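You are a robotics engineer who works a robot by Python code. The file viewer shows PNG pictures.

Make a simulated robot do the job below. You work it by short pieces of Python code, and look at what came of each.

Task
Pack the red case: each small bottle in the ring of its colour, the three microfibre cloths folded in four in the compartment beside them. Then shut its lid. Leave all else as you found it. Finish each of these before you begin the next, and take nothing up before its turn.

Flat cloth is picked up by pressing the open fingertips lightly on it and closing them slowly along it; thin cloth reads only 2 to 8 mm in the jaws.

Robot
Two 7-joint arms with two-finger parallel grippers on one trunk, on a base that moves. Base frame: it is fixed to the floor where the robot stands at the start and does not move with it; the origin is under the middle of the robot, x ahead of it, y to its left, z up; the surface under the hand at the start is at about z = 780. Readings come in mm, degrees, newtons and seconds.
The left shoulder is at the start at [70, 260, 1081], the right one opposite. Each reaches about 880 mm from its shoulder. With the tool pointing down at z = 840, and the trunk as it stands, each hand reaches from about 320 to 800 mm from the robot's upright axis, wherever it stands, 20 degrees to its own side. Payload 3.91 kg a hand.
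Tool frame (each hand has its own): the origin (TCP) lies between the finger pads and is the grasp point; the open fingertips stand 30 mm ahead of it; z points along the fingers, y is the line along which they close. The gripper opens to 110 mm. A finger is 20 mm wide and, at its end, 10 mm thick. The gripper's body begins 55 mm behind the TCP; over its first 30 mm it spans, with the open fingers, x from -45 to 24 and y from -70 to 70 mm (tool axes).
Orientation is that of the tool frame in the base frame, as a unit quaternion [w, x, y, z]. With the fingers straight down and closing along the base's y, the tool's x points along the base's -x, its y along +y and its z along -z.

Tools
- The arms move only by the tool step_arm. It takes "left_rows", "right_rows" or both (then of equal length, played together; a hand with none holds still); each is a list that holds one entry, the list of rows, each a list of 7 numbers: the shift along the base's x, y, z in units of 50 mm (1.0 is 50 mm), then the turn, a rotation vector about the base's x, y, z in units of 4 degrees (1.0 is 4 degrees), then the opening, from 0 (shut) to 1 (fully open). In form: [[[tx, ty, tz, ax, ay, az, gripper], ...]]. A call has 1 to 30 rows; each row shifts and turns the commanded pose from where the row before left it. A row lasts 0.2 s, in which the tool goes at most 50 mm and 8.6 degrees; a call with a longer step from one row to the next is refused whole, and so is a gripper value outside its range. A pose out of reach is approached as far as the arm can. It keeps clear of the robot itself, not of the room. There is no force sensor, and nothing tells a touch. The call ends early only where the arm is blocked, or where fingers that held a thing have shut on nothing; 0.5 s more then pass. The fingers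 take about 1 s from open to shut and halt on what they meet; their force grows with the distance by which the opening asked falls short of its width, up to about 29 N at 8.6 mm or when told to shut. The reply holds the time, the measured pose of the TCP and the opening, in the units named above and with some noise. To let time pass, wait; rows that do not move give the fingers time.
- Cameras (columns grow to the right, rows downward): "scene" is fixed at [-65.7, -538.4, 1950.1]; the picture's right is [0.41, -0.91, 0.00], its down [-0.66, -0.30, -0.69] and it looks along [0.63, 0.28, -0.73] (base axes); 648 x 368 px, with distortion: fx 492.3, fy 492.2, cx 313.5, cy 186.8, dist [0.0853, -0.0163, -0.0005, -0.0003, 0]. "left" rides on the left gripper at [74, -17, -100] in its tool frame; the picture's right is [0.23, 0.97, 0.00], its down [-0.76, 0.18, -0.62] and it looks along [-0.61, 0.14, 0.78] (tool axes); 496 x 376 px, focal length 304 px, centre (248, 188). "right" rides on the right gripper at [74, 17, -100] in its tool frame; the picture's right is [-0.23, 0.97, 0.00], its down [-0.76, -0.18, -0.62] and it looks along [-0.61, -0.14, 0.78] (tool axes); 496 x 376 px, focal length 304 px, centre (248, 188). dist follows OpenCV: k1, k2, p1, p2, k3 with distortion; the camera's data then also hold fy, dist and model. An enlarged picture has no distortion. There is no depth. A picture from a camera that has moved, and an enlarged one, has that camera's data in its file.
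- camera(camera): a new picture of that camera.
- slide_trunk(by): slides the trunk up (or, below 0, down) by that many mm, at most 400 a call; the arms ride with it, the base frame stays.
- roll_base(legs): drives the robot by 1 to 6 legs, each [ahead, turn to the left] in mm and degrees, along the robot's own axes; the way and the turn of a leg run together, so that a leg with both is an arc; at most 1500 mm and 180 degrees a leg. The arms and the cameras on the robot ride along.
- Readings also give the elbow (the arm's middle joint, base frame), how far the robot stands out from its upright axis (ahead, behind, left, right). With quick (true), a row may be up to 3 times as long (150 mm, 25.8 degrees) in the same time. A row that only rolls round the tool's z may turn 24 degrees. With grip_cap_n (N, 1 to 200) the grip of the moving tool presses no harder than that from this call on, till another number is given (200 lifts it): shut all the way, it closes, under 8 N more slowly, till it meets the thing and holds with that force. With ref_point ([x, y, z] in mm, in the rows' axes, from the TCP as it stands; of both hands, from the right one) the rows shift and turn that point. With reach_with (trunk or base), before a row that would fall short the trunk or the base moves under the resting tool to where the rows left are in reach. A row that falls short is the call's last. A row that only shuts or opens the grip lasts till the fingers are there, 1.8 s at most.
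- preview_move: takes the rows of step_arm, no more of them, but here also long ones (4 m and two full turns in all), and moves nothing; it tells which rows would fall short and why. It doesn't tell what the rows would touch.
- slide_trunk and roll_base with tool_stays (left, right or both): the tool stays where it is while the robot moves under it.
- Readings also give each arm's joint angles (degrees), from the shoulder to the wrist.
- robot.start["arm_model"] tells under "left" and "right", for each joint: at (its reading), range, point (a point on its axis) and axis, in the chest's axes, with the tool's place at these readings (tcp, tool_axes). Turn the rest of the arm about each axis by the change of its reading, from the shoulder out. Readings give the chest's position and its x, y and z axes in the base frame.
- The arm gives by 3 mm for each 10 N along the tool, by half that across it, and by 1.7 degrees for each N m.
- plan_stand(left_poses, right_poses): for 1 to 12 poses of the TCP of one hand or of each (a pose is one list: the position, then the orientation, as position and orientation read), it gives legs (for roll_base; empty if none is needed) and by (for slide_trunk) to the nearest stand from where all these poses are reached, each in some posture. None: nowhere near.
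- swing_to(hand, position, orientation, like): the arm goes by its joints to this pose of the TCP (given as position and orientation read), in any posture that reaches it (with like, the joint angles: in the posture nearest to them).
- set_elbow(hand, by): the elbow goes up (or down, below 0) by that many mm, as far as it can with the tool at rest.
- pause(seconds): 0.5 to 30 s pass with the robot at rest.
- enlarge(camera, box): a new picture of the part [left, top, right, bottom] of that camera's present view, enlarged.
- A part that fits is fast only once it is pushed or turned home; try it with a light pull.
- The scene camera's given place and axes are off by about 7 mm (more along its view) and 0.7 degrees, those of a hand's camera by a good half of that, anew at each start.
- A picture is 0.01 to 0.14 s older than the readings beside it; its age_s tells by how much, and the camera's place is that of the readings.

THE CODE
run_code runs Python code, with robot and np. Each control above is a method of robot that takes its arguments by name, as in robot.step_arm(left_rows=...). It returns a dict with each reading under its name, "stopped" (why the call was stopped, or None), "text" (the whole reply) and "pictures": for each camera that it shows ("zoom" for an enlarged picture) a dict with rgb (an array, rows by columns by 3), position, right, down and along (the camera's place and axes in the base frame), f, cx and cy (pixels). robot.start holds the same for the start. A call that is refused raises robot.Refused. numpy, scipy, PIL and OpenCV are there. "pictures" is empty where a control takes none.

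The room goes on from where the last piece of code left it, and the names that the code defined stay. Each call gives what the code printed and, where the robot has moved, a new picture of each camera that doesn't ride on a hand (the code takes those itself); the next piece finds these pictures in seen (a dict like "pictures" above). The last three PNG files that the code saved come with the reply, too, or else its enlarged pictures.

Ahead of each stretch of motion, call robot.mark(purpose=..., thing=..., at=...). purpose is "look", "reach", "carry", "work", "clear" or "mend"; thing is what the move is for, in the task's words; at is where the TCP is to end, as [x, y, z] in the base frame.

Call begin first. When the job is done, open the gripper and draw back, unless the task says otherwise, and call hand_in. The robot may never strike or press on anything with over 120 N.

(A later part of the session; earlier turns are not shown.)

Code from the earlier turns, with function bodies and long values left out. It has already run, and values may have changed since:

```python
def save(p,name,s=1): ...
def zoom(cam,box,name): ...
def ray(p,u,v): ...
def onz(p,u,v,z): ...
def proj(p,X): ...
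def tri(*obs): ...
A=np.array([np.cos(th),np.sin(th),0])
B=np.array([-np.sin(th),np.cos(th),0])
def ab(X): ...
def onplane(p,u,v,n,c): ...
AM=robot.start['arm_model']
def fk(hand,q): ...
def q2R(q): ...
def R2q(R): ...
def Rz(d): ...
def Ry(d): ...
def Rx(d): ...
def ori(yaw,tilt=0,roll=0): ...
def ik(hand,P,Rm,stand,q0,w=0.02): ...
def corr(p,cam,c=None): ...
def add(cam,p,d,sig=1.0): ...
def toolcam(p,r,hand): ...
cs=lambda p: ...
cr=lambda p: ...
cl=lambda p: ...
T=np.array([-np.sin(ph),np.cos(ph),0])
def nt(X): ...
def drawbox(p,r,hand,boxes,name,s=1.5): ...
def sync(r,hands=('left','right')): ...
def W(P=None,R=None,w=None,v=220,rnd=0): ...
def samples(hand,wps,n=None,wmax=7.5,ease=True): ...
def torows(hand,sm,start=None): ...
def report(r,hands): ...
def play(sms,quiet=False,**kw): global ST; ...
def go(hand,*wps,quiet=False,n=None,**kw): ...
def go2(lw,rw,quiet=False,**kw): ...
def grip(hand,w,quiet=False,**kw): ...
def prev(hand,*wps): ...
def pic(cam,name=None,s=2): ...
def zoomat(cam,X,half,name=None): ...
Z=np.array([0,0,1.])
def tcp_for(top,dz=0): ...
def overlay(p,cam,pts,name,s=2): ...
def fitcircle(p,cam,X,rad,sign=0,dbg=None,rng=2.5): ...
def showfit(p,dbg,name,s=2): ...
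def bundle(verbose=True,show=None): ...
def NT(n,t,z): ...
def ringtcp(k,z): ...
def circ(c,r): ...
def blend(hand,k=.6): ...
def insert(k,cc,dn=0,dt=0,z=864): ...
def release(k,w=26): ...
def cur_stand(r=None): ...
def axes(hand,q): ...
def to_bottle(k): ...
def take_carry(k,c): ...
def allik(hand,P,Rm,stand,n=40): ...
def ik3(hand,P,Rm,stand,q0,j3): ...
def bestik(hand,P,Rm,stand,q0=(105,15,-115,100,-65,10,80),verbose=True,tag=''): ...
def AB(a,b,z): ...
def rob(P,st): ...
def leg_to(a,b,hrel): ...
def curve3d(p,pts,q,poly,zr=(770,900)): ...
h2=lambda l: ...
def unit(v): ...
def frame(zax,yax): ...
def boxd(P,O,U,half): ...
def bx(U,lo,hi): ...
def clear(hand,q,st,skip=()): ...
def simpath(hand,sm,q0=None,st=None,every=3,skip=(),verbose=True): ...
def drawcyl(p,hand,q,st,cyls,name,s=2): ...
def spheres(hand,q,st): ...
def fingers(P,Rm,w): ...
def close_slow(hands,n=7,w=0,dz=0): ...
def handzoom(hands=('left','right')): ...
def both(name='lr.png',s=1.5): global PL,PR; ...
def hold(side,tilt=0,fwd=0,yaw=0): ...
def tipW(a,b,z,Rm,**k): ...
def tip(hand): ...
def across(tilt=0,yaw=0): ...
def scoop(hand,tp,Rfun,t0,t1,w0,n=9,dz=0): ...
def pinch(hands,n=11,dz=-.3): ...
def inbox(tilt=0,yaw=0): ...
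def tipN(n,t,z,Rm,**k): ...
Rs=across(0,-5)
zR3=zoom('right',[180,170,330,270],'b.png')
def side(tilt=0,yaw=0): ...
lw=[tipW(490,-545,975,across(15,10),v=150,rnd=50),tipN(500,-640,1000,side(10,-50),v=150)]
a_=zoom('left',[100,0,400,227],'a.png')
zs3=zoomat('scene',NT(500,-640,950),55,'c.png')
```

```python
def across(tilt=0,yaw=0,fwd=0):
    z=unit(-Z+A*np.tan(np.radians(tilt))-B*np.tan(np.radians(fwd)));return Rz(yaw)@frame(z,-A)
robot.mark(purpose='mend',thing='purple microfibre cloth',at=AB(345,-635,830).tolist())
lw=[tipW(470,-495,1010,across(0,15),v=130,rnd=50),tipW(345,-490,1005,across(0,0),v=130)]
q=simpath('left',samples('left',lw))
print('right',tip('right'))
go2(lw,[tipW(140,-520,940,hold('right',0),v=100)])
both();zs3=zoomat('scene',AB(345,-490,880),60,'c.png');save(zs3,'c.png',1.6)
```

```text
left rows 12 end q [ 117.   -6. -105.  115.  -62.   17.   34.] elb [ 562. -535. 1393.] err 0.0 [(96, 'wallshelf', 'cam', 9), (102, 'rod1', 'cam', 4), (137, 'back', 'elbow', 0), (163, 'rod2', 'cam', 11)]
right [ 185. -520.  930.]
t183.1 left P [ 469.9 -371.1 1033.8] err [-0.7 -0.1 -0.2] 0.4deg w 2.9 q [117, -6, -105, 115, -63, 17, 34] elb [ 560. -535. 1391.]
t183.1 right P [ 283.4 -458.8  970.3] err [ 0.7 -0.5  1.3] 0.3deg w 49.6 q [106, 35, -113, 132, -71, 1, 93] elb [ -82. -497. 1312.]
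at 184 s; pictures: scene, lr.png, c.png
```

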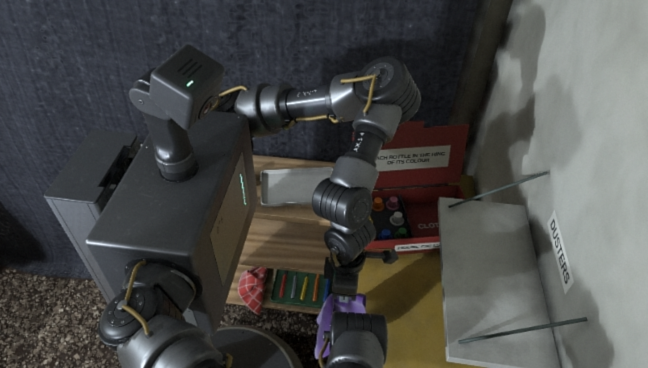

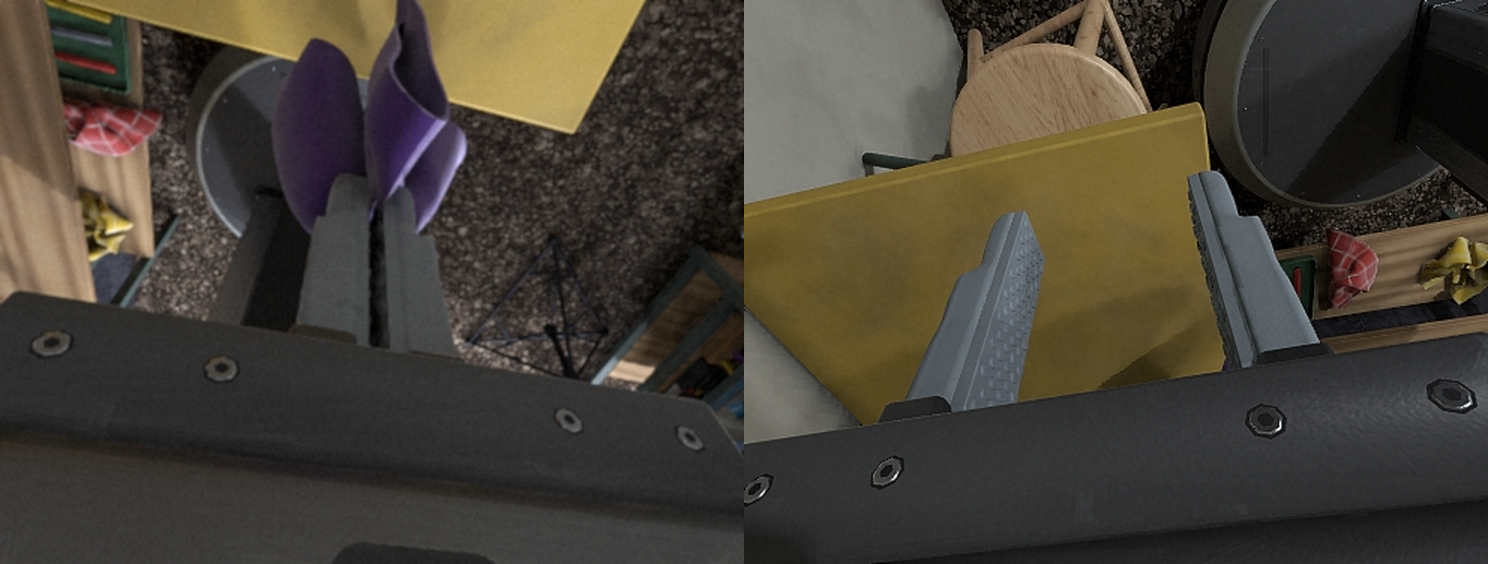

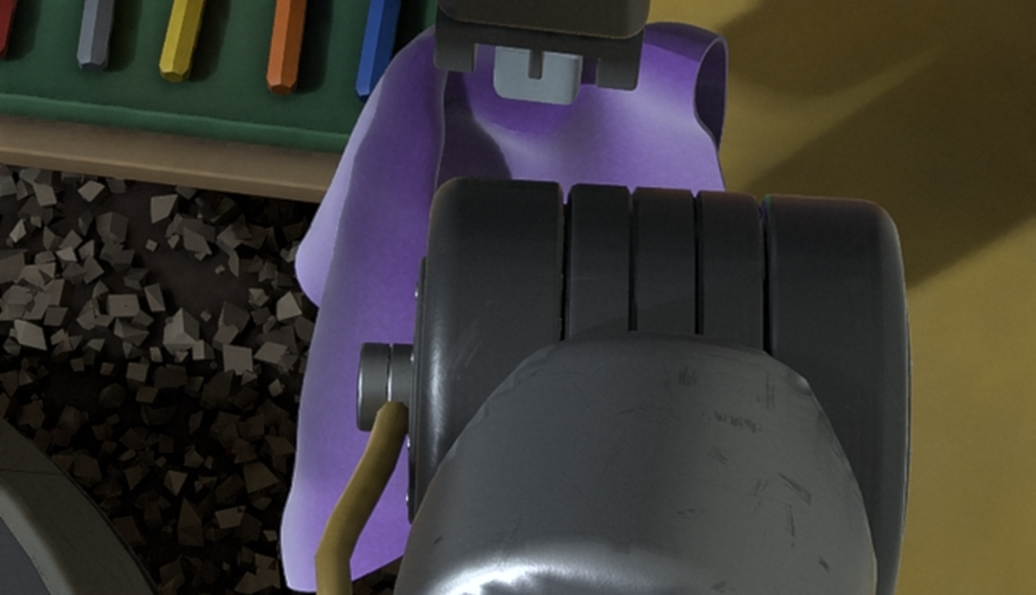

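```python
lw=[tipW(345,-510,925,across(0,0,3),v=110,rnd=40),tipW(345,-590,835,across(0,0,8),v=110,rnd=30),tipW(345,-660,805,across(0,0,15),v=110)]
simpath('left',samples('left',lw));go('left',*lw)
both();zs3=zoomat('scene',AB(345,-560,790),60,'c.png');save(zs3,'c.png',1.6)
```

```text
left rows 14 end q [  94.  -13. -130.   82.  -51.   -6.    8.] elb [ 526. -562. 1237.] err 0.0 [(36, 'wallshelf', 'J5', 13), (68, 'rod1', 'elbow', 9), (94, 'table', 'housing', 13), (121, 'rod2', 'J5', 10)]
t189.3 left P [ 517.3 -527.   832.5] err [ 0.3 -0.3 -0.5] 0.4deg w 2.9 q [89, -9, -121, 81, -60, -11, 3] elb [ 545. -567. 1210.]
at 189 s; pictures: scene, lr.png, c.png
```

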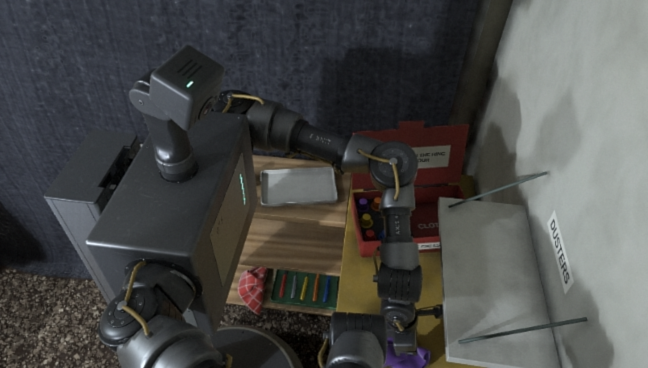

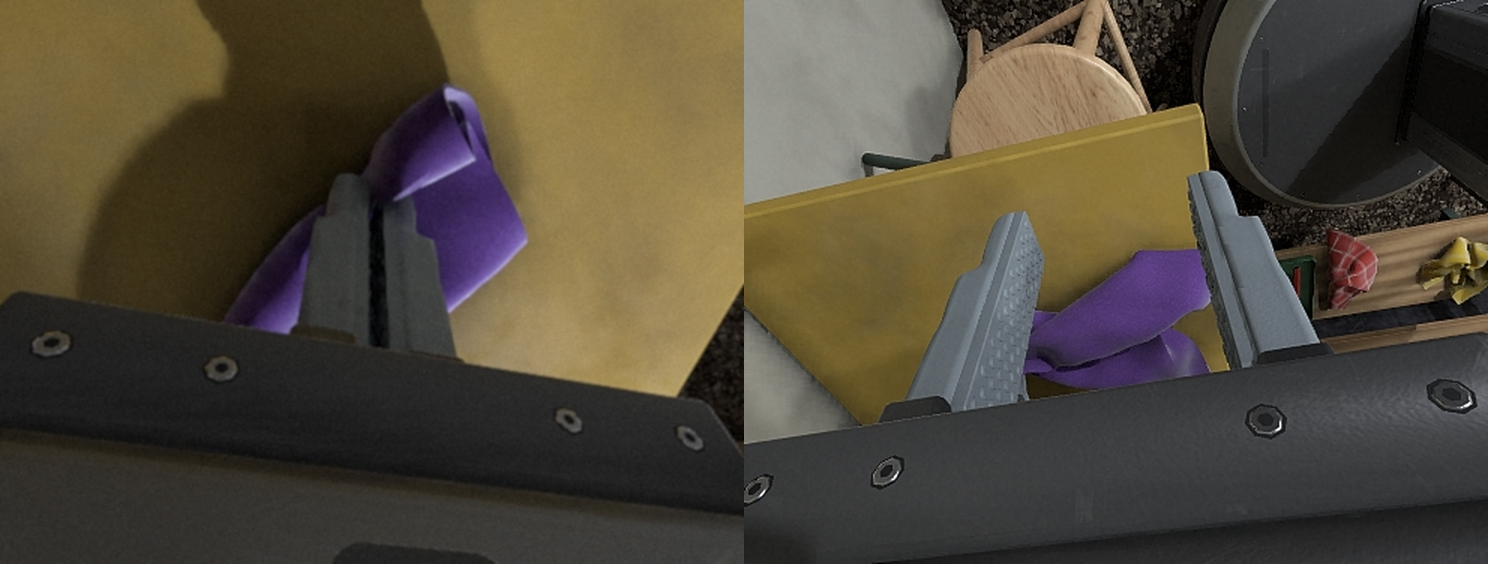

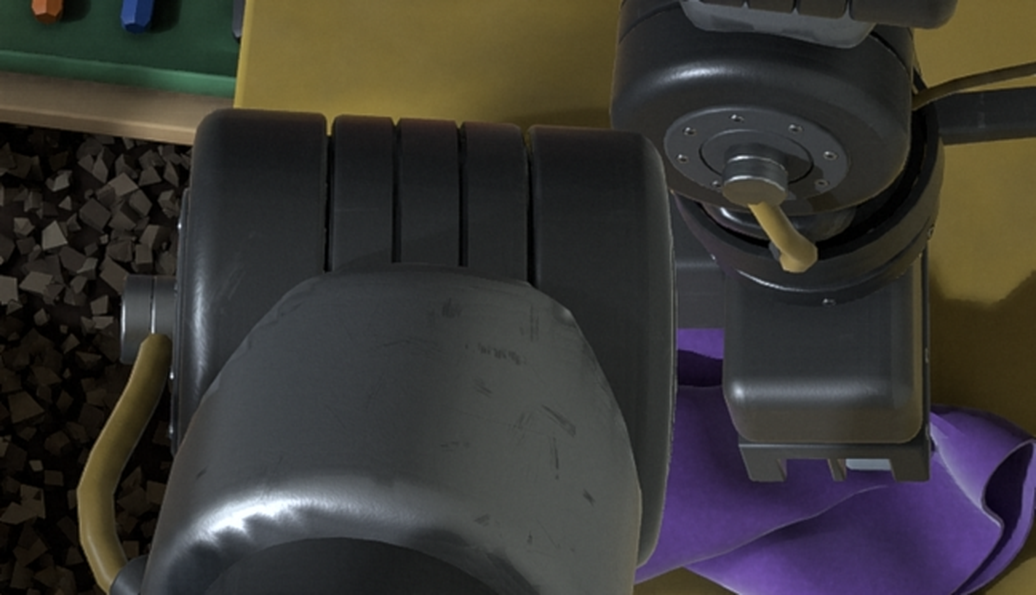

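```python
grip('left',40,quiet=True)
lw=[tipW(345,-640,850,across(0,0,14),v=130,rnd=20),tipW(400,-545,920,across(0,35,4),v=200,rnd=40),tipW(470,-540,990,hold('left',0),v=200)]
rw=[tipW(165,-540,1020,hold('right',0),v=100)]
simpath('left',samples('left',lw));go2(lw,rw)
both()
zL4=zoomat('left',AB(335,-580,790),115,'a.png');save(zL4,'a.png',2)
zR4=zoomat('right',AB(335,-580,790),115,'b.png');save(zR4,'b.png',2)
```

```text
left rows 16 end q [105.  15. -98. 123. -79.  10. 109.] elb [ 702. -564. 1324.] err 0.0 [(33, 'wallshelf', 'J5', 0), (60, 'rod1', 'elbow', 3), (103, 'rod2', 'J5', 0)]
t193.9 left P [ 604.2 -383.2 1018.8] err [-0.5  0.  -0.2] 0.4deg w 39.8 q [111, 14, -107, 123, -70, 12, 109] elb [ 695. -555. 1358.]
t193.9 right P [ 313.  -470.6 1049.8] err [ 0.6 -0.2  0.8] 0.3deg w 49.6 q [119, 31, -112, 129, -69, 15, 94] elb [ -57. -485. 1385.]
at 194 s; pictures: scene, lr.png, a.png, b.png
```

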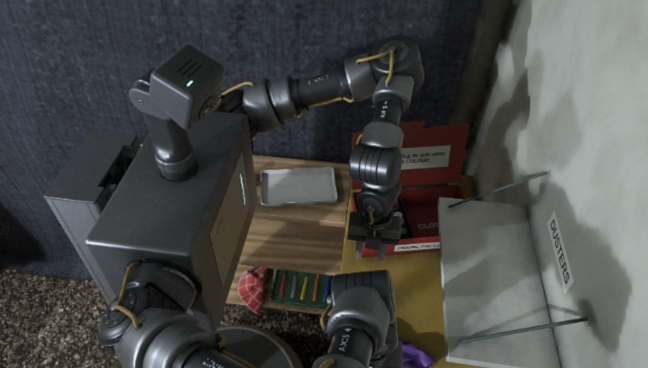

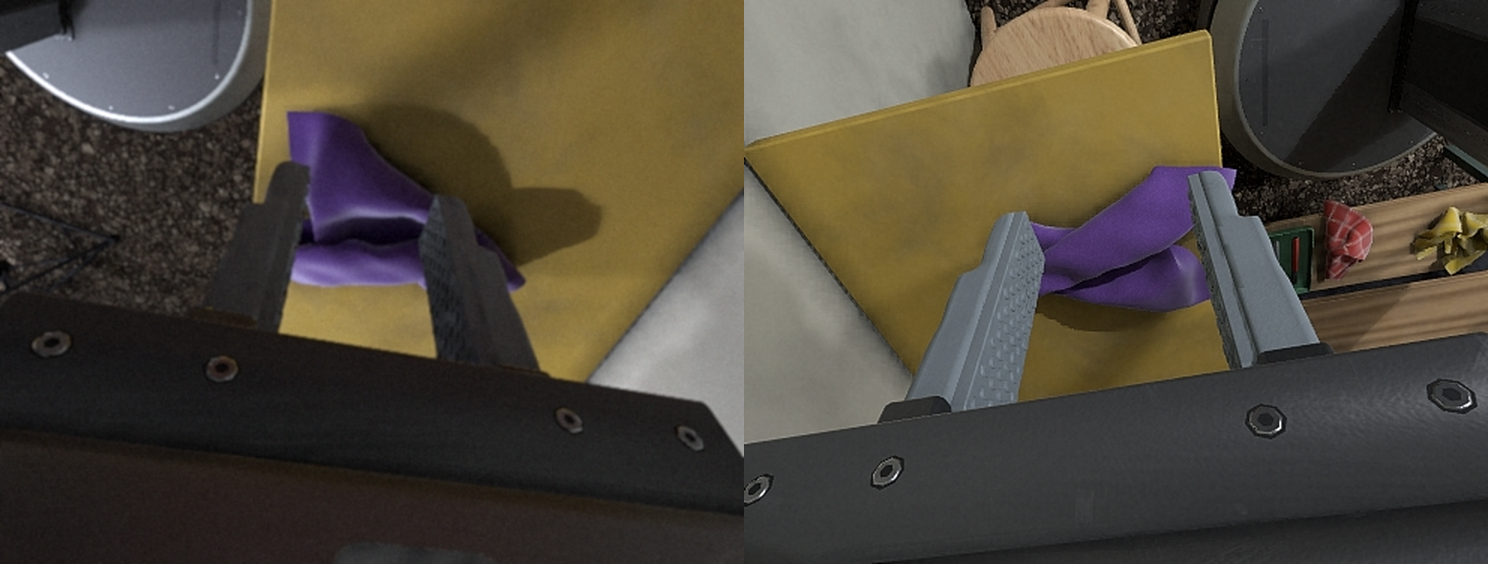

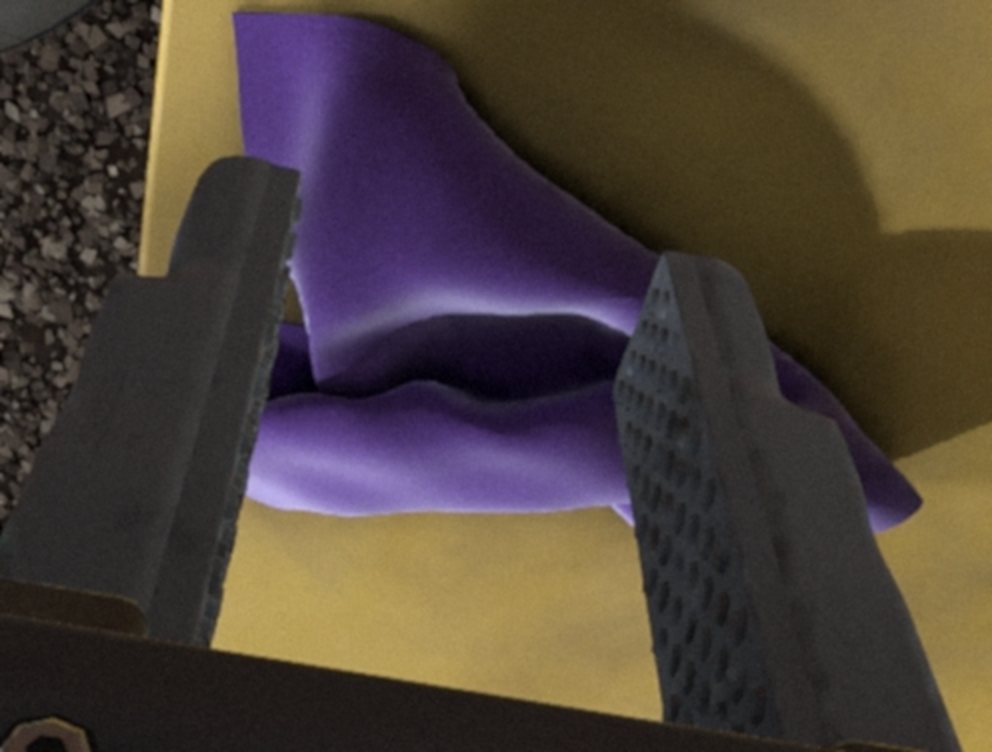

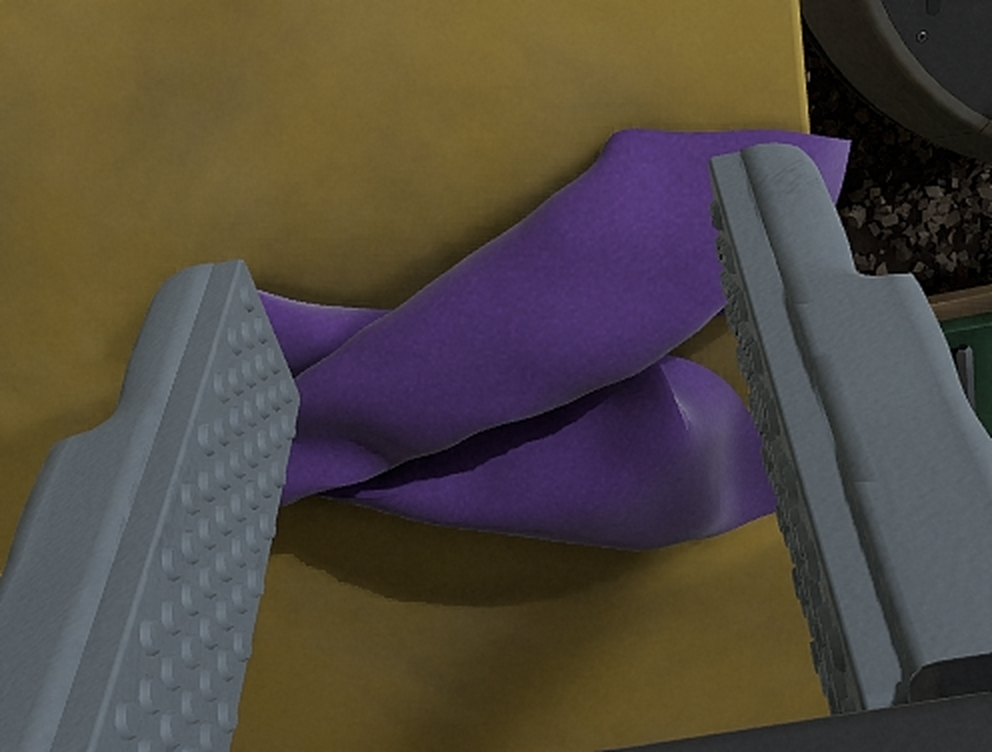

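```python
for z in (782,790):
    print(z,'L corner',ab(onz(cl(zL4),234/2,13/2,z)),'edge to R',[ab(onz(cl(zL4),u/2,v/2,z)) for u,v in [(240,100),(246,155),(295,270)]],'side',[ab(onz(cl(zL4),u/2,v/2,z)) for u,v in [(330,14),(400,32),(455,72)]])
for z in (776,782,790):
    print(z,'R corner',ab(onz(cr(zR4),850/2,140/2,z)),'edge to L',[ab(onz(cr(zR4),u/2,v/2,z)) for u,v in [(846,175),(840,205),(722,310)]],'side',[ab(onz(cr(zR4),u/2,v/2,z)) for u,v in [(780,131),(700,131),(620,130)]])
print('table edge',ab(onz(cr(zR4),808/2,120/2,781)),ab(onz(cl(zL4),150/2,150/2,781)))
zs3=zoomat('scene',AB(335,-560,790),60,'c.png');save(zs3,'c.png',1.6)
```

```text
782 L corner [ 421.  -489.7  782. ] edge to R [array([ 398.6, -494. ,  782. ]), array([ 383.6, -497.5,  782. ]), array([ 351.8, -515.8,  782. ])] side [array([ 426.4, -513.7,  782. ]), array([ 426.1, -532. ,  782. ]), array([ 419.2, -548.1,  782. ])]
790 L corner [ 423.8 -490.6  790. ] edge to R [array([ 401.9, -494.8,  790. ]), array([ 387.2, -498.2,  790. ]), array([ 356.2, -516. ,  790. ])] side [array([ 429.1, -513.9,  790. ]), array([ 428.8, -531.8,  790. ]), array([ 422.1, -547.6,  790. ])]
776 R corner [ 284.3 -458.1  776. ] edge to L [array([ 295.7, -460.1,  776. ]), array([ 305.6, -462.6,  776. ]), array([ 335.6, -503.3,  776. ])] side [array([ 276.6, -478.5,  776. ]), array([ 271.1, -501.9,  776. ]), array([ 265.4, -525.3,  776. ])]
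782 R corner [ 281.2 -459.2  782. ] edge to L [array([ 292.4, -461.1,  782. ]), array([ 302.1, -463.6,  782. ]), array([ 331.7, -503.6,  782. ])] side [array([ 273.6, -479.2,  782. ]), array([ 268.2, -502.3,  782. ]), array([ 262.6, -525.3,  782. ])]
790 R corner [ 277.  -460.6  790. ] edge to L [array([ 288. , -462.4,  790. ]), array([ 297.5, -464.8,  790. ]), array([ 326.4, -504. ,  790. ])] side [array([ 269.6, -480.1,  790. ]), array([ 264.4, -502.7,  790. ]), array([ 258.8, -525.2,  790. ])]
table edge [ 272.5 -470.7  781. ] [ 378.4 -471.7  781. ]
at 194 s; pictures: c.png
```

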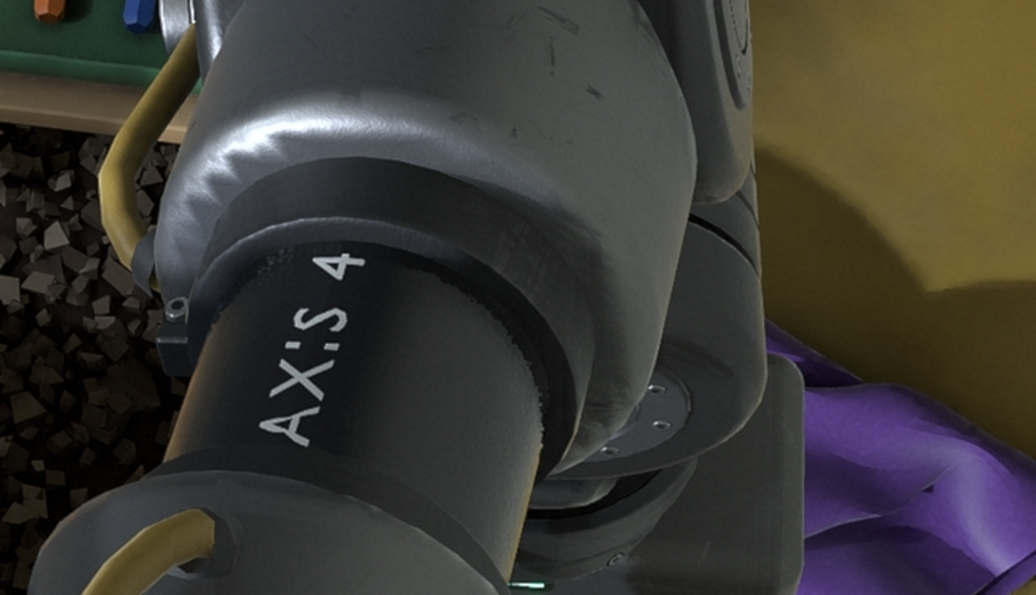

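```python
def bite(side_,fwd,yaw=0):
    "fingers point to the wall, fwd degrees from straight down; jaws close in the upright plane"
    s=1 if side_=='left' else -1
    z=-Z*np.cos(np.radians(fwd))-B*np.sin(np.radians(fwd));return Rz(yaw)@frame(z,-s*(B*np.cos(np.radians(fwd))-Z*np.sin(np.radians(fwd))))
for yaw in (0,-25):
  for fw in (50,65):
    Rm=bite('left',fw,yaw);lw=[tipW(340,-440,830,Rm),tipW(340,-466,782,Rm)]
    print(yaw,fw);q=simpath('left',samples('left',lw));p,R_,pts=fk('left',q);print('  J5',pts[4].round(),'J6',pts[5].round());prev('left',*lw)
def endbite(t,yaw=0):
    z=-Z*np.cos(np.radians(t))+A*np.sin(np.radians(t));return Rz(yaw)@frame(z,-(A*np.cos(np.radians(t))+Z*np.sin(np.radians(t))))
rw=[tipW(140,-510,830,endbite(60)),tipW(168,-510,782,endbite(60))];simpath('right',samples('right',rw));prev('right',*rw);
```

```text
0 50
left rows 9 end q [  76.  -23. -132.  109.  -84.  -54.  145.] elb [ 464. -520. 1127.] err 86.6 [(50, 'table', 'housing', 8), (90, 'rod1', 'elbow', 2), (94, 'wallshelf', 'housing', 0), (221, 'rod2', 'housing', 0)]
  J5 [ 248.  -45. -227.] J6 [ 248.   -2. -291.]
left hand would fall short: row 5, 6, 7 (row 5: joint 2, 5 at its end (1 is at the shoulder); short by 24.0 mm and 5.0 degrees; another posture of the arm reaches the last pose; with reach_with the robot looks for a place from which the rows are in reach)
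0 65
left rows 11 end q [  69.  -23. -138.  102.  -84.  -69.  141.] elb [ 466. -505. 1087.] err 128.8 [(17, 'table', 'housing', 10), (92, 'wallshelf', 'housing', 0), (96, 'rod1', 'elbow', 2), (217, 'case', 'cam', 2)]
  J5 [ 244.  -43. -279.] J6 [ 241.    5. -339.]
left hand would fall short: row 5, 6, 7, 8, 9 (row 5: joint 2, 5 at its end (1 is at the shoulder); short by 10.0 mm and 3.0 degrees; the last pose is in reach with the trunk moved by 100.0 mm; with reach_with the robot looks for a place from which the rows are in reach)
-25 50
left rows 10 end q [  74.  -23. -140.  116.  -84.  -72.  134.] elb [ 467. -518. 1117.] err 56.8 [(55, 'table', 'housing', 9), (78, 'rod1', 'elbow', 3), (92, 'wallshelf', 'housing', 0), (192, 'case', 'cam', 3)]
  J5 [ 227.   -8. -245.] J6 [ 230.   43. -303.]
left hand would fall short: row 6, 7, 8 (row 6: joint 2, 5 at its end (1 is at the shoulder); short by 21.0 mm and 5.0 degrees; another posture of the arm reaches the last pose; with reach_with the robot looks for a place from which the rows are in reach)
-25 65
left rows 12 end q [  65.  -13. -147.  115.  -18. -110.   63.] elb [ 530. -516. 1051.] err 77.2 [(73, 'table', 'housing', 11), (83, 'rod1', 'elbow', 3), (91, 'wallshelf', 'housing', 0), (195, 'case', 'cam', 3)]
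  J5 [ 221.   55. -309.] J6 [ 161.   45. -357.]
left hand would fall short: row 6, 7, 8, 9, 10 (row 6: joint 2, 5 at its end (1 is at the shoulder); short by 13.0 mm and 4.0 degrees; another posture of the arm reaches the last pose; with reach_with the robot looks for a place from which the rows are in reach)
right rows 17 end q [  65.   57. -118.  101.   -7.   28.  -51.] elb [-186. -381. 1121.] err 0.0 [(84, 'wallshelf', 'housing', 0), (86, 'table', 'housing', 16), (95, 'rod2', 'housing', 0), (259, 'wall', 'cam', 15)]
every row is in reach
at 194 s; pictures: scene
```

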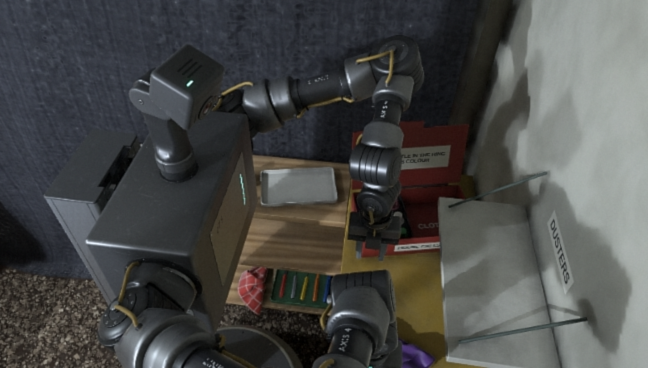

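```python
def margin(hand,tp,Rm,st):
    P=tp-29*Rm[:,2];best=(-99,None)
    for j3 in (-140,-125,-110,-95,-80):
        for q0 in ((100,15,-115,100,-65,0,80),):
            q,e,m,pts=ik3(hand,P,Rm,st,np.array(q0,float),j3);q[6]=(q[6]+180)%360-180
            rg=np.array(AM[hand]['range']);m=float(np.min(np.minimum(q-rg[:,0],rg[:,1]-q)))
            if e<1 and m>best[0]: best=(m,q)
    return best
def standof(a,b,hrel,zc): p=AB(a,b,0);return (p[0],p[1],hrel+16.6,zc)
keys=[('left',AB(340,-466,782),bite('left',58,0)),('left',AB(340,-466,782),bite('left',58,-20)),('left',NT(560,-845,795),side(-15)),('left',NT(560,-860,900),side(-45)),('right',AB(168,-510,782),endbite(60)),('right',AB(368,-510,797),across(-10)),('right',AB(158,-450,890),hold('right')),('left',AB(374,-450,890),hold('left'))]
for a_ in (260,320):
  for b_ in (-100,-50,0):
    for hr in (-90,-75):
      for zc_ in (1230,):
        print(a_,b_,hr,zc_,[int(margin(h_,p,Rm,standof(a_,b_,hr,zc_))[0]) for h_,p,Rm in keys])
```

```text
260 -100 -90 1230 [-2, 7, 31, 39, 42, -4, 12, 11]
260 -100 -75 1230 [9, 7, 30, 45, 31, 9, 0, 15]
260 -50 -90 1230 [6, 10, 31, 47, 51, -5, 21, 20]
260 -50 -75 1230 [15, -38, 20, 46, 39, 11, 7, 16]
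260 0 -90 1230 [13, 3, 30, 48, 52, -14, 22, 22]
260 0 -75 1230 [-7, 37, -99, 48, 48, 11, 16, 15]
320 -100 -90 1230 [-5, 8, 29, 35, 43, 2, 7, 17]
320 -100 -75 1230 [7, 7, 28, 39, 34, 17, -5, 12]
320 -50 -90 1230 [2, 17, 30, 41, 52, 3, 17, 22]
320 -50 -75 1230 [15, -54, 27, 42, 41, 19, 3, 12]
320 0 -90 1230 [13, 7, 29, 43, 52, 2, 22, 22]
320 0 -75 1230 [-7, 22, -99, 45, 50, 18, 12, 11]
at 194 s; pictures: none, as the robot has not moved
```

```python
keys=[('left',AB(340,-466,782),bite('left',58,0)),('left',AB(340,-466,782),bite('left',58,-12)),('left',AB(340,-466,850),bite('left',45,-12)),('left',NT(560,-845,795),side(-15)),('right',AB(168,-510,782),endbite(60)),('right',AB(368,-510,797),across(-5)),('right',AB(158,-450,890),hold('right')),('left',AB(374,-450,890),hold('left')),('left',AB(374,-560,790),hold('left')),('left',AB(374,-560,995),hold('left'))]
for a_ in (330,360,388):
  for b_ in (-30,10):
    for hr in (-90,-83):
      for zc_ in (1230,1160):
        print(a_,b_,hr,zc_,[int(margin(h_,p,Rm,standof(a_,b_,hr,zc_))[0]) for h_,p,Rm in keys])
```

```text
330 -30 -90 1230 [8, 17, -24, 29, 52, 8, 20, 22, 21, 22]
330 -30 -90 1160 [-40, 12, -12, 23, 47, 8, 16, 22, 22, 22]
330 -30 -83 1230 [13, 21, -7, 29, 51, 15, 13, 15, 14, 13]
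330 -30 -83 1160 [4, 18, -1, 23, 40, 16, 9, 19, 12, 13]
330 10 -90 1230 [12, 22, 1, 29, 52, 8, 22, 22, 19, 21]
330 10 -90 1160 [6, 18, 0, 23, 52, 7, 22, 22, 20, 20]
330 10 -83 1230 [-5, 2, 8, 7, 52, 15, 22, 14, 9, 11]
330 10 -83 1160 [10, 25, 4, 22, 49, 16, 18, 17, 10, 10]
360 -30 -90 1230 [6, 16, -17, 29, 52, 11, 19, 17, 17, 18]
360 -30 -90 1160 [-31, 11, -4, 22, 47, 11, 15, 19, 18, 18]
360 -30 -83 1230 [9, 2, -3, 28, 53, 20, 12, 15, 9, 11]
360 -30 -83 1160 [3, 16, -5, 22, 42, 20, 8, 15, 11, 10]
360 10 -90 1230 [12, 5, 0, 28, 52, 10, 22, 18, 14, 17]
360 10 -90 1160 [6, 18, 4, 22, 52, 11, 22, 19, 16, 16]
360 10 -83 1230 [-12, 13, 4, 16, 52, 20, 20, 14, 3, 6]
360 10 -83 1160 [9, 20, 0, 22, 50, 20, 17, 15, 6, 5]
388 -30 -90 1230 [6, 17, 14, 28, 52, 15, 18, 15, 14, 14]
388 -30 -90 1160 [0, 11, -5, 22, 49, 15, 14, 19, 13, 14]
388 -30 -83 1230 [9, -2, -4, 27, 54, 22, 11, 11, 4, 7]
388 -30 -83 1160 [2, 16, -15, 22, 44, 22, 7, 11, 6, 7]
388 10 -90 1230 [13, 3, 2, 28, 52, 14, 22, 14, 11, 12]
388 10 -90 1160 [5, 18, 0, 22, 52, 15, 22, 17, 11, 12]
388 10 -83 1230 [-11, 7, 0, 22, 52, 22, 20, 10, -3, 2]
388 10 -83 1160 [9, 20, -3, 22, 52, 22, 16, 11, 0, 1]
at 194 s; pictures: none, as the robot has not moved
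```

```python
st=standof(388,-15,-91,1230)
for tp,Rm,nm in [(AB(345,-440,800),bite('left',58,-15),'pre'),(AB(340,-466,782),bite('left',58,-15),'bite'),(AB(360,-480,850),bite('left',50,-12),'lift'),(AB(480,-500,950),bite('left',40,0),'carry'),(NT(560,-760,950),side(-40),'over'),(NT(560,-860,890),side(-35),'in')]:
    print(nm);q=np.array([80,0,-140,110,-60,-40,100.])
    for j3 in range(-145,-30,15):
        q,e,m,pts=ik3('left',tp-29*Rm[:,2],Rm,st,q,j3)
        if e<1 and m>-5: print('   m%d'%m,q.round(),ab(pts[3]).round(),clear('left',q,st,('case',))[0])
```

```text
pre
bite
lift
carry
   m2 [ 124.  -19. -145.  133.  -50.  -38.  142.] [ 500. -393. 1405.] (195, 'wallshelf', 'housing')
   m10 [ 113.   -8. -130.  133.  -74.  -37.  142.] [ 568. -439. 1356.] (195, 'wallshelf', 'housing')
over
   m2 [ 117.   33. -145.  118.  -45.  -37.   88.] [ 835. -395. 1355.] (58, 'lid', 'cam')
   m17 [ 109.   40. -130.  117.  -56.  -39.   85.] [ 868. -387. 1312.] (58, 'lid', 'cam')
   m17 [ 101.   45. -115.  117.  -66.  -41.   82.] [ 888. -380. 1271.] (54, 'back', 'elbow')
   m9 [  91.   47. -100.  116.  -75.  -43.   80.] [ 898. -374. 1231.] (47, 'back', 'elbow')
   m0 [ 82.  48. -85. 115. -84. -45.  78.] [ 900. -370. 1192.] (46, 'back', 'elbow')
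in
   m2 [ 106.   29. -145.   89.  -33.  -19.   72.] [ 811. -425. 1299.] (44, 'lid', 'cam')
   m17 [ 100.   35. -130.   88.  -42.  -23.   64.] [ 841. -414. 1266.] (44, 'lid', 'cam')
   m32 [  93.   39. -115.   87.  -49.  -27.   58.] [ 859. -404. 1232.] (44, 'lid', 'cam')
   m28 [  85.   42. -100.   85.  -55.  -32.   51.] [ 870. -395. 1198.] (44, 'lid', 'cam')
   m23 [ 77.  42. -85.  84. -61. -37.  45.] [ 874. -387. 1164.] (44, 'lid', 'cam')
   m17 [ 69.  42. -70.  83. -66. -42.  39.] [ 871. -379. 1130.] (44, 'lid', 'fore')
   m13 [ 61.  39. -55.  82. -71. -48.  33.] [ 862. -372. 1096.] (23, 'lid', 'fore')
   m8 [ 54.  36. -40.  81. -75. -55.  26.] [ 846. -366. 1063.] (8, 'lid', 'fore')
at 194 s; pictures: none, as the robot has not moved
```

```python
def scan(hand,tp,Rm,st,j3s=range(-145,-10,15),show=True,skip=('case',)):
    rg=np.array(AM[hand]['range']);out=[];last=None
    for j3 in j3s:
        best=None
        for q0 in ([last] if last is not None else [])+[(90,0,0,110,-65,-40,120),(60,10,0,110,-60,-70,60),(30,0,0,100,-30,-60,0),(100,20,0,100,-50,0,60)]:
            q,e,m,pts=ik3(hand,tp-29*Rm[:,2],Rm,st,np.array(q0,float),j3);q=(q+180)%360-180;m=float(np.min(np.minimum(q-rg[:,0],rg[:,1]-q)))
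            if e<1 and (best is None or m>best[0]): best=(m,q,pts)
            if best and best[0]>-10: break
        if best and best[0]>-4:
            last=best[1];out.append(best)
            if show: print('   m%d'%best[0],best[1].round(),ab(best[2][3]).round(),clear(hand,best[1],st,skip)[0])
    return out
for tp,Rm,nm in [(AB(345,-440,800),bite('left',58,-15),'pre'),(AB(340,-466,782),bite('left',58,-15),'bite'),(AB(340,-466,782),bite('left',55,-28),'bite28'),(AB(380,-480,850),bite('left',45,-15),'lift')]:
    print(nm);scan('left',tp,Rm,st)
```

```text
pre
   m2 [  71.   -7. -145.  112.   29.  -99.   22.] [ 575. -434. 1087.] (112, 'table', 'housing')
   m17 [  66.   -1. -130.  112.   -4.  -98.   38.] [ 614. -427. 1059.] (112, 'table', 'housing')
   m16 [  58.    3. -115.  111.  -36.  -99.   53.] [ 634. -405. 1020.] (112, 'table', 'housing')
   m13 [  49.    4. -100.  109.  -66. -102.   66.] [ 637. -371.  976.] (112, 'table', 'housing')
   m5 [ -20.  -18.  -40.  111.   38.  -33. -126.] [513.  11. 889.] (112, 'table', 'housing')
bite
   m2 [  69.   -6. -145.  105.   37.  -93.   13.] [ 585. -429. 1072.] (80, 'table', 'housing')
   m17 [  66.   -1. -130.  106.   -7.  -92.   40.] [ 613. -427. 1060.] (80, 'table', 'housing')
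   m21 [  60.    0. -115.  104.  -51.  -93.   69.] [ 614. -410. 1029.] (80, 'table', 'housing')
   m7 [ -14.  -16.  -40.  105.   38.  -33. -120.] [525. -22. 877.] (80, 'table', 'housing')
bite28
   m2 [  82.  -18. -145.  108.  -50.  -77.  100.] [ 510. -435. 1153.] (73, 'table', 'housing')
   m17 [  55.    9. -130.  107.   62.  -71.  -40.] [ 675. -389.  999.] (73, 'table', 'housing')
   m23 [  44.   13. -115.  107.   61.  -66.  -56.] [ 699. -342.  951.] (73, 'table', 'housing')
   m27 [  33.   14. -100.  108.   56.  -62.  -68.] [ 708. -290.  913.] (72, 'shelf', 'elbow')
   m33 [ 22.  13. -85. 108.  51. -58. -78.] [ 702. -232.  883.] (46, 'shelf', 'elbow')
   m32 [ 11.  10. -70. 109.  43. -54. -89.] [ 682. -172.  861.] (41, 'shelf', 'elbow')
   m26 [  0.   3. -55. 109.  35. -50. -99.] [ 643. -110.  851.] (55, 'shelf', 'elbow')
   m16 [  -9.   -7.  -40.  110.   24.  -48. -111.] [585. -52. 857.] (73, 'table', 'housing')
   m3 [ -17.  -20.  -25.  110.   12.  -46. -123.] [509. -11. 885.] (73, 'table', 'housing')
lift
   m1 [  90.  -15. -130.  117.  -83.  -56.  132.] [ 517. -446. 1211.] (119, 'table', 'housing')
   m20 [  59.   12. -115.  119.   54.  -95.  -38.] [ 696. -404. 1024.] (93, 'lid', 'elbow')
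   m21 [  50.   17. -100.  120.   28.  -93.  -28.] [ 721. -373.  989.] (86, 'lid', 'elbow')
   m22 [ 42.  18. -85. 120.   3. -93. -18.] [ 727. -340.  956.] (97, 'lid', 'elbow')
   m21 [ 34.  15. -70. 120. -22. -93.  -8.] [ 716. -307.  926.] (83, 'shelf', 'elbow')
   m20 [ 26.  10. -55. 119. -49. -94.   3.] [ 685. -273.  900.] (71, 'shelf', 'elbow')
   m7 [ 19.   1. -40. 118. -76. -97.  13.] [ 633. -238.  881.] (83, 'shelf', 'elbow')
at 194 s; pictures: none, as the robot has not moved
```

```python
RLp=hold('left',0,0,4);RRp=hold('right',0,0,-8)
lw=[tipW(412,-503,815,RLp,w=36)];rw=[tipW(288,-472,815,RRp,w=36)]
simpath('left',samples('left',lw));simpath('right',samples('right',rw))
def prev2(lw,rw):
    n=min(30,max(len(samples('left',lw)),len(samples('right',rw))))
    print(robot.preview_move(left_rows=[torows('left',samples('left',lw,n))],right_rows=[torows('right',samples('right',rw,n))])['text'])
prev2(lw+[tipW(412,-503,781,RLp)],rw+[tipW(288,-472,781,RRp)])
robot.mark(purpose='reach',thing='purple microfibre cloth',at=AB(412,-503,811).tolist())
go2(lw,rw);blend('left');blend('right');both()
overlay(PL,'left',fingers(AB(412,-503,783)-29*RLp[:,2],RLp,36),'a.png');overlay(PR,'right',fingers(AB(288,-472,783)-29*RRp[:,2],RRp,36),'b.png')
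```

```text
left rows 6 end q [  89.    1. -117.  112.  -65.  -10.  115.] elb [ 608. -578. 1213.] err 0.0 [(61, 'rod1', 'elbow', 5), (83, 'wallshelf', 'housing', 0), (116, 'table', 'housing', 5), (158, 'case', 'cam', 3)]
right rows 7 end q [  90.    6. -120.  122.  -64.  -16.  119.] elb [ 100. -565. 1214.] err 0.0 [(85, 'wallshelf', 'housing', 0), (95, 'rod2', 'housing', 0), (116, 'table', 'housing', 6), (273, 'wall', 'housing', 0)]
every row is in reach
t195.8 left P [ 538.5 -364.4  843.8] err [-0.  -0.1 -0.2] 0.5deg w 36.8 q [90, 0, -117, 112, -65, -10, 115] elb [ 606. -578. 1215.]
t195.8 right P [ 410.9 -369.8  844.3] err [0.1 0.3 0.3] 0.4deg w 37.6 q [90, 6, -120, 122, -64, -15, 119] elb [  99. -566. 1215.]
at 196 s; pictures: scene, lr.png, a.png, b.png
```

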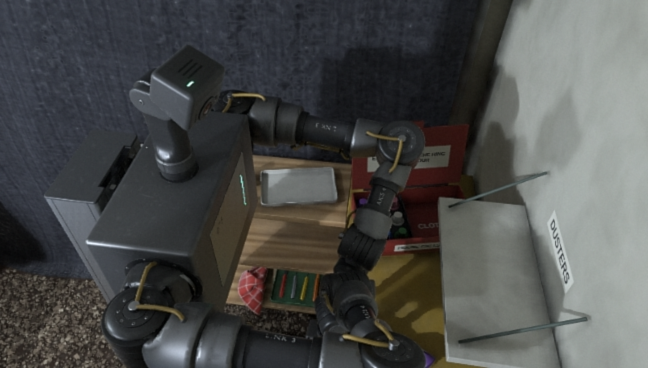

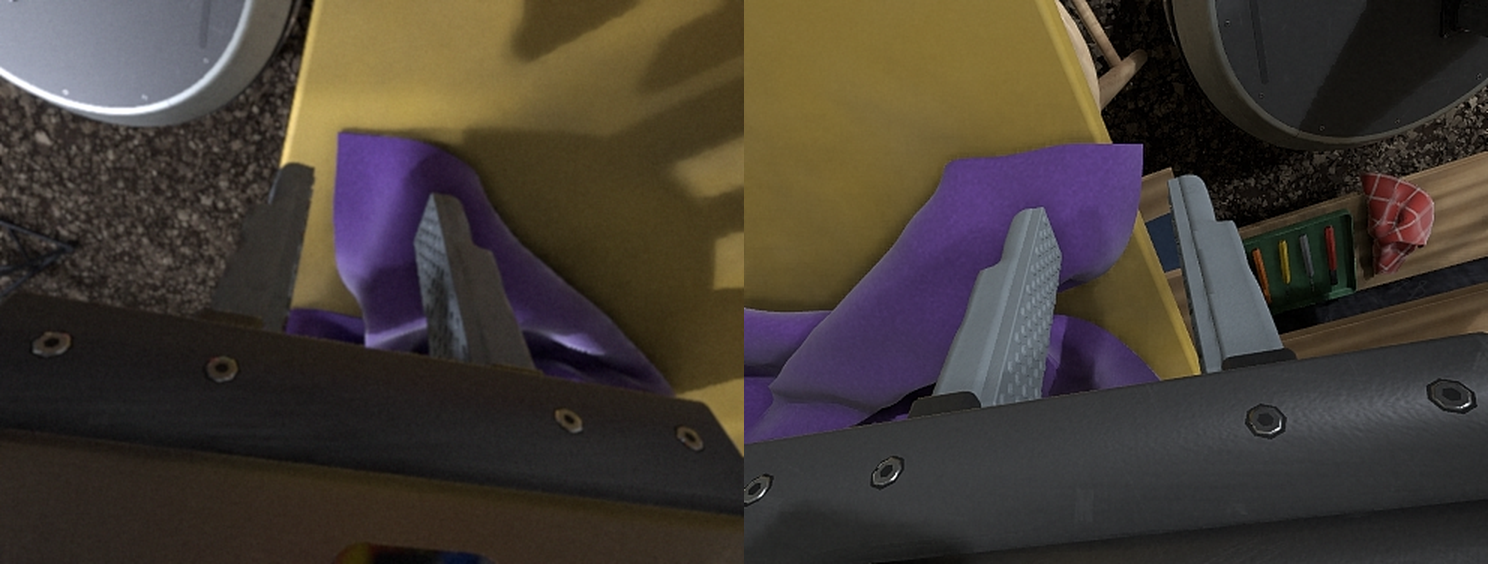

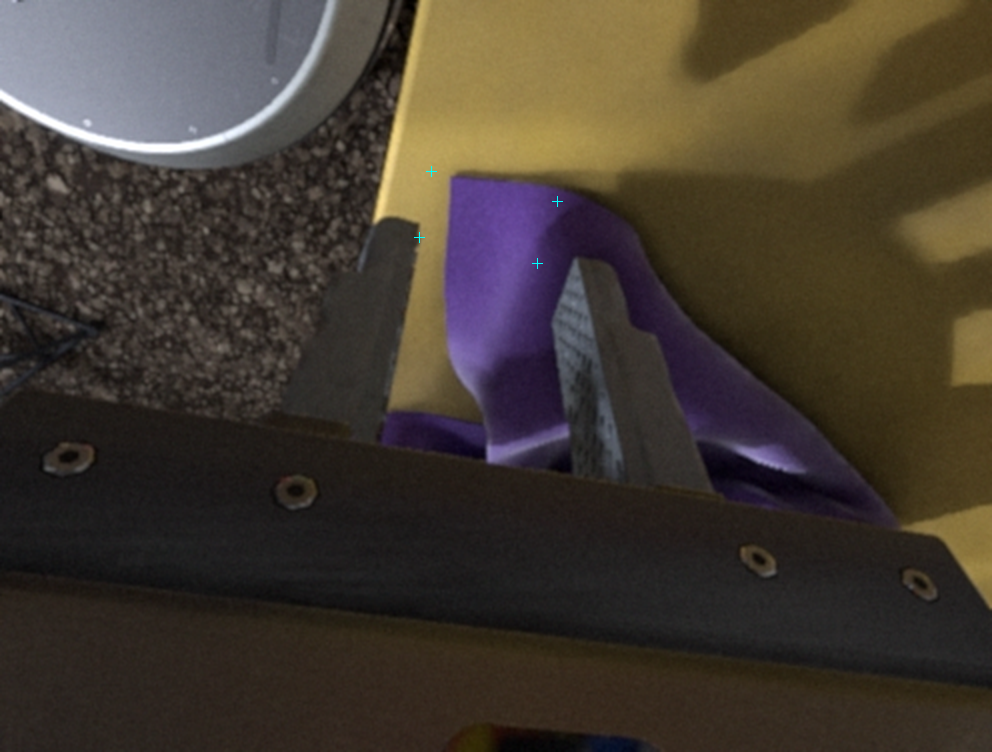

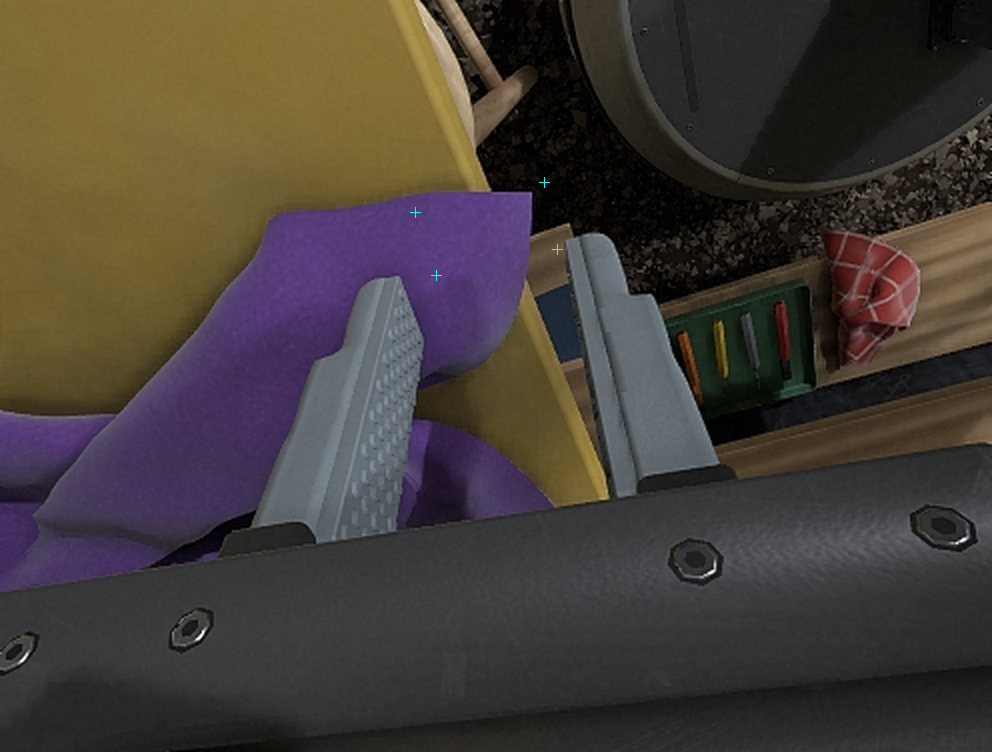

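```python
X=tri((cr(PR),532/2,192/2),(cr(zR4),850/2,140/2));print('R',ab(X[0]),X[1])
X=tri((cl(PL),451/2,176/2),(cl(zL4),234/2,13/2));print('L',ab(X[0]),X[1])
X=tri((cr(PR),274/2,215/2),(cr(zR4),617/2,131/2));print('R flute end',ab(X[0]),X[1])
a_=zoom('right',[110,70,330,237],'a.png');save(a_,'a.png',2)
```

```text
R [ 285.8 -457.6  772.9] [0.0, 0.0]
L [ 421.1 -489.8  782.8] [0.1, 0.1]
R flute end [ 263.1 -526.1  780.3] [0.3, 0.3]
at 196 s; pictures: a.png
```

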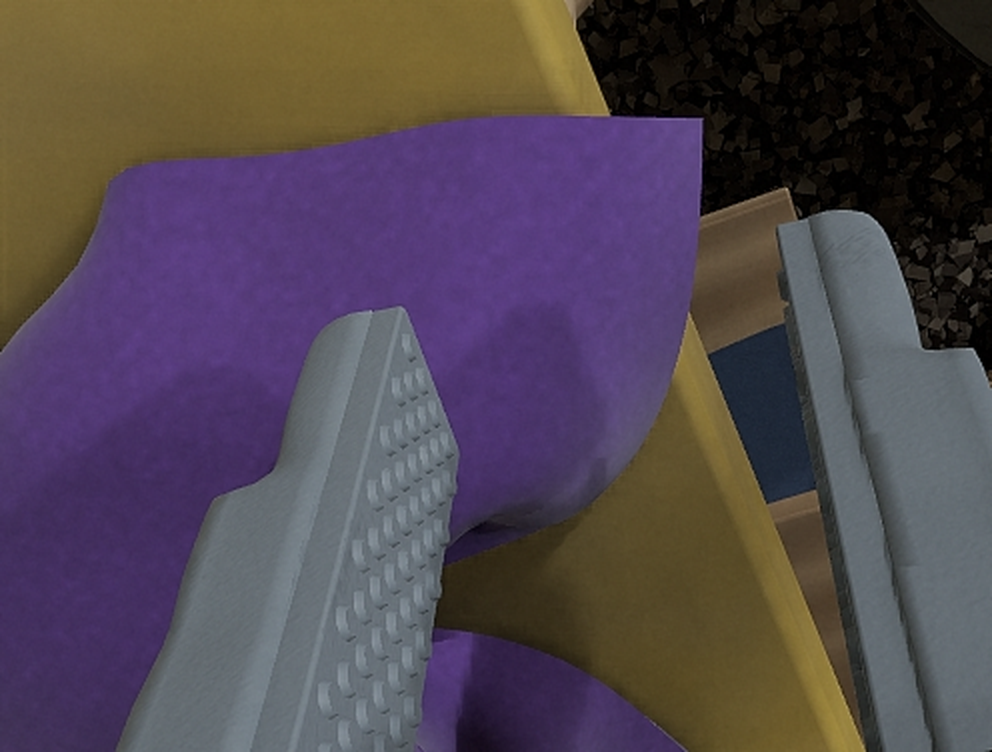

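```python
go2([tipW(412,-504,790,RLp,v=80),tipW(412,-504,781.2,RLp,v=40)],[tipW(289,-471,790,RRp,v=80),tipW(289,-471,781.2,RRp,v=40)])
go('right',tipW(284,-495,781.2,RRp,v=40))
handzoom()
```

```text
t197.3 left P [ 538.7 -365.3  811.3] err [-0.1 -0.   1.1] 0.3deg w 36.8 q [86, 0, -120, 108, -63, -13, 111] elb [ 605. -576. 1187.]
t197.3 right P [ 411.8 -369.3  811.5] err [ 0.3 -0.5  1.3] 0.2deg w 37.6 q [86, 6, -122, 118, -63, -19, 116] elb [ 100. -563. 1185.]
t198.6 right P [ 414.5 -392.4  811.5] err [0.9 0.8 1.3] 0.3deg w 34.4 q [86, 7, -121, 115, -62, -17, 111] elb [  90. -563. 1188.]
at 199 s; pictures: scene, hz.png
```

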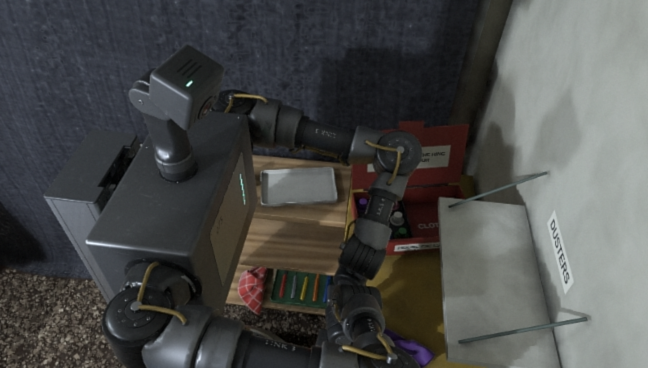

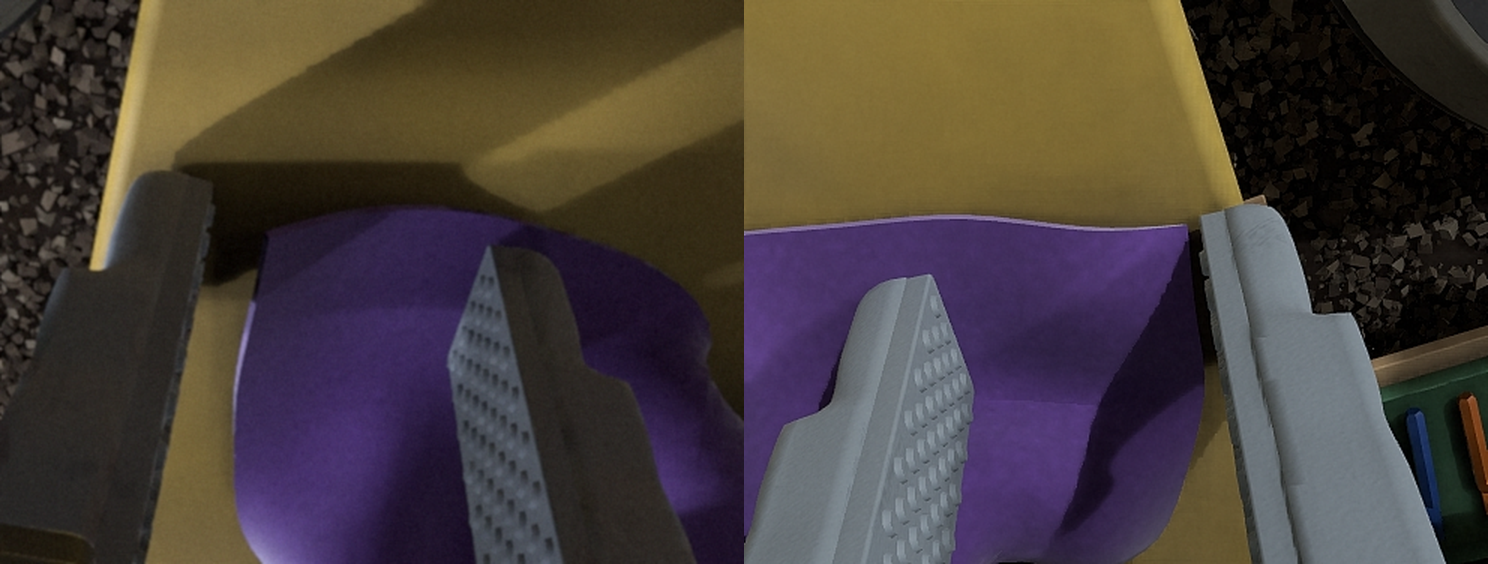

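```python
pinch(['left','right'],n=5,dz=0);handzoom()
```

```text
t205.6 left P [ 538.1 -365.4  811.6] err [-0.7 -0.1  1.4] 0.3deg w 8.4 q [86, 0, -120, 108, -63, -13, 111] elb [ 605. -576. 1187.]
t205.6 right P [ 414.7 -393.2  811.6] err [1.1 0.  1.4] 0.2deg w 2.5 q [86, 7, -121, 115, -62, -16, 111] elb [  90. -563. 1188.]
at 206 s; pictures: scene, hz.png
```

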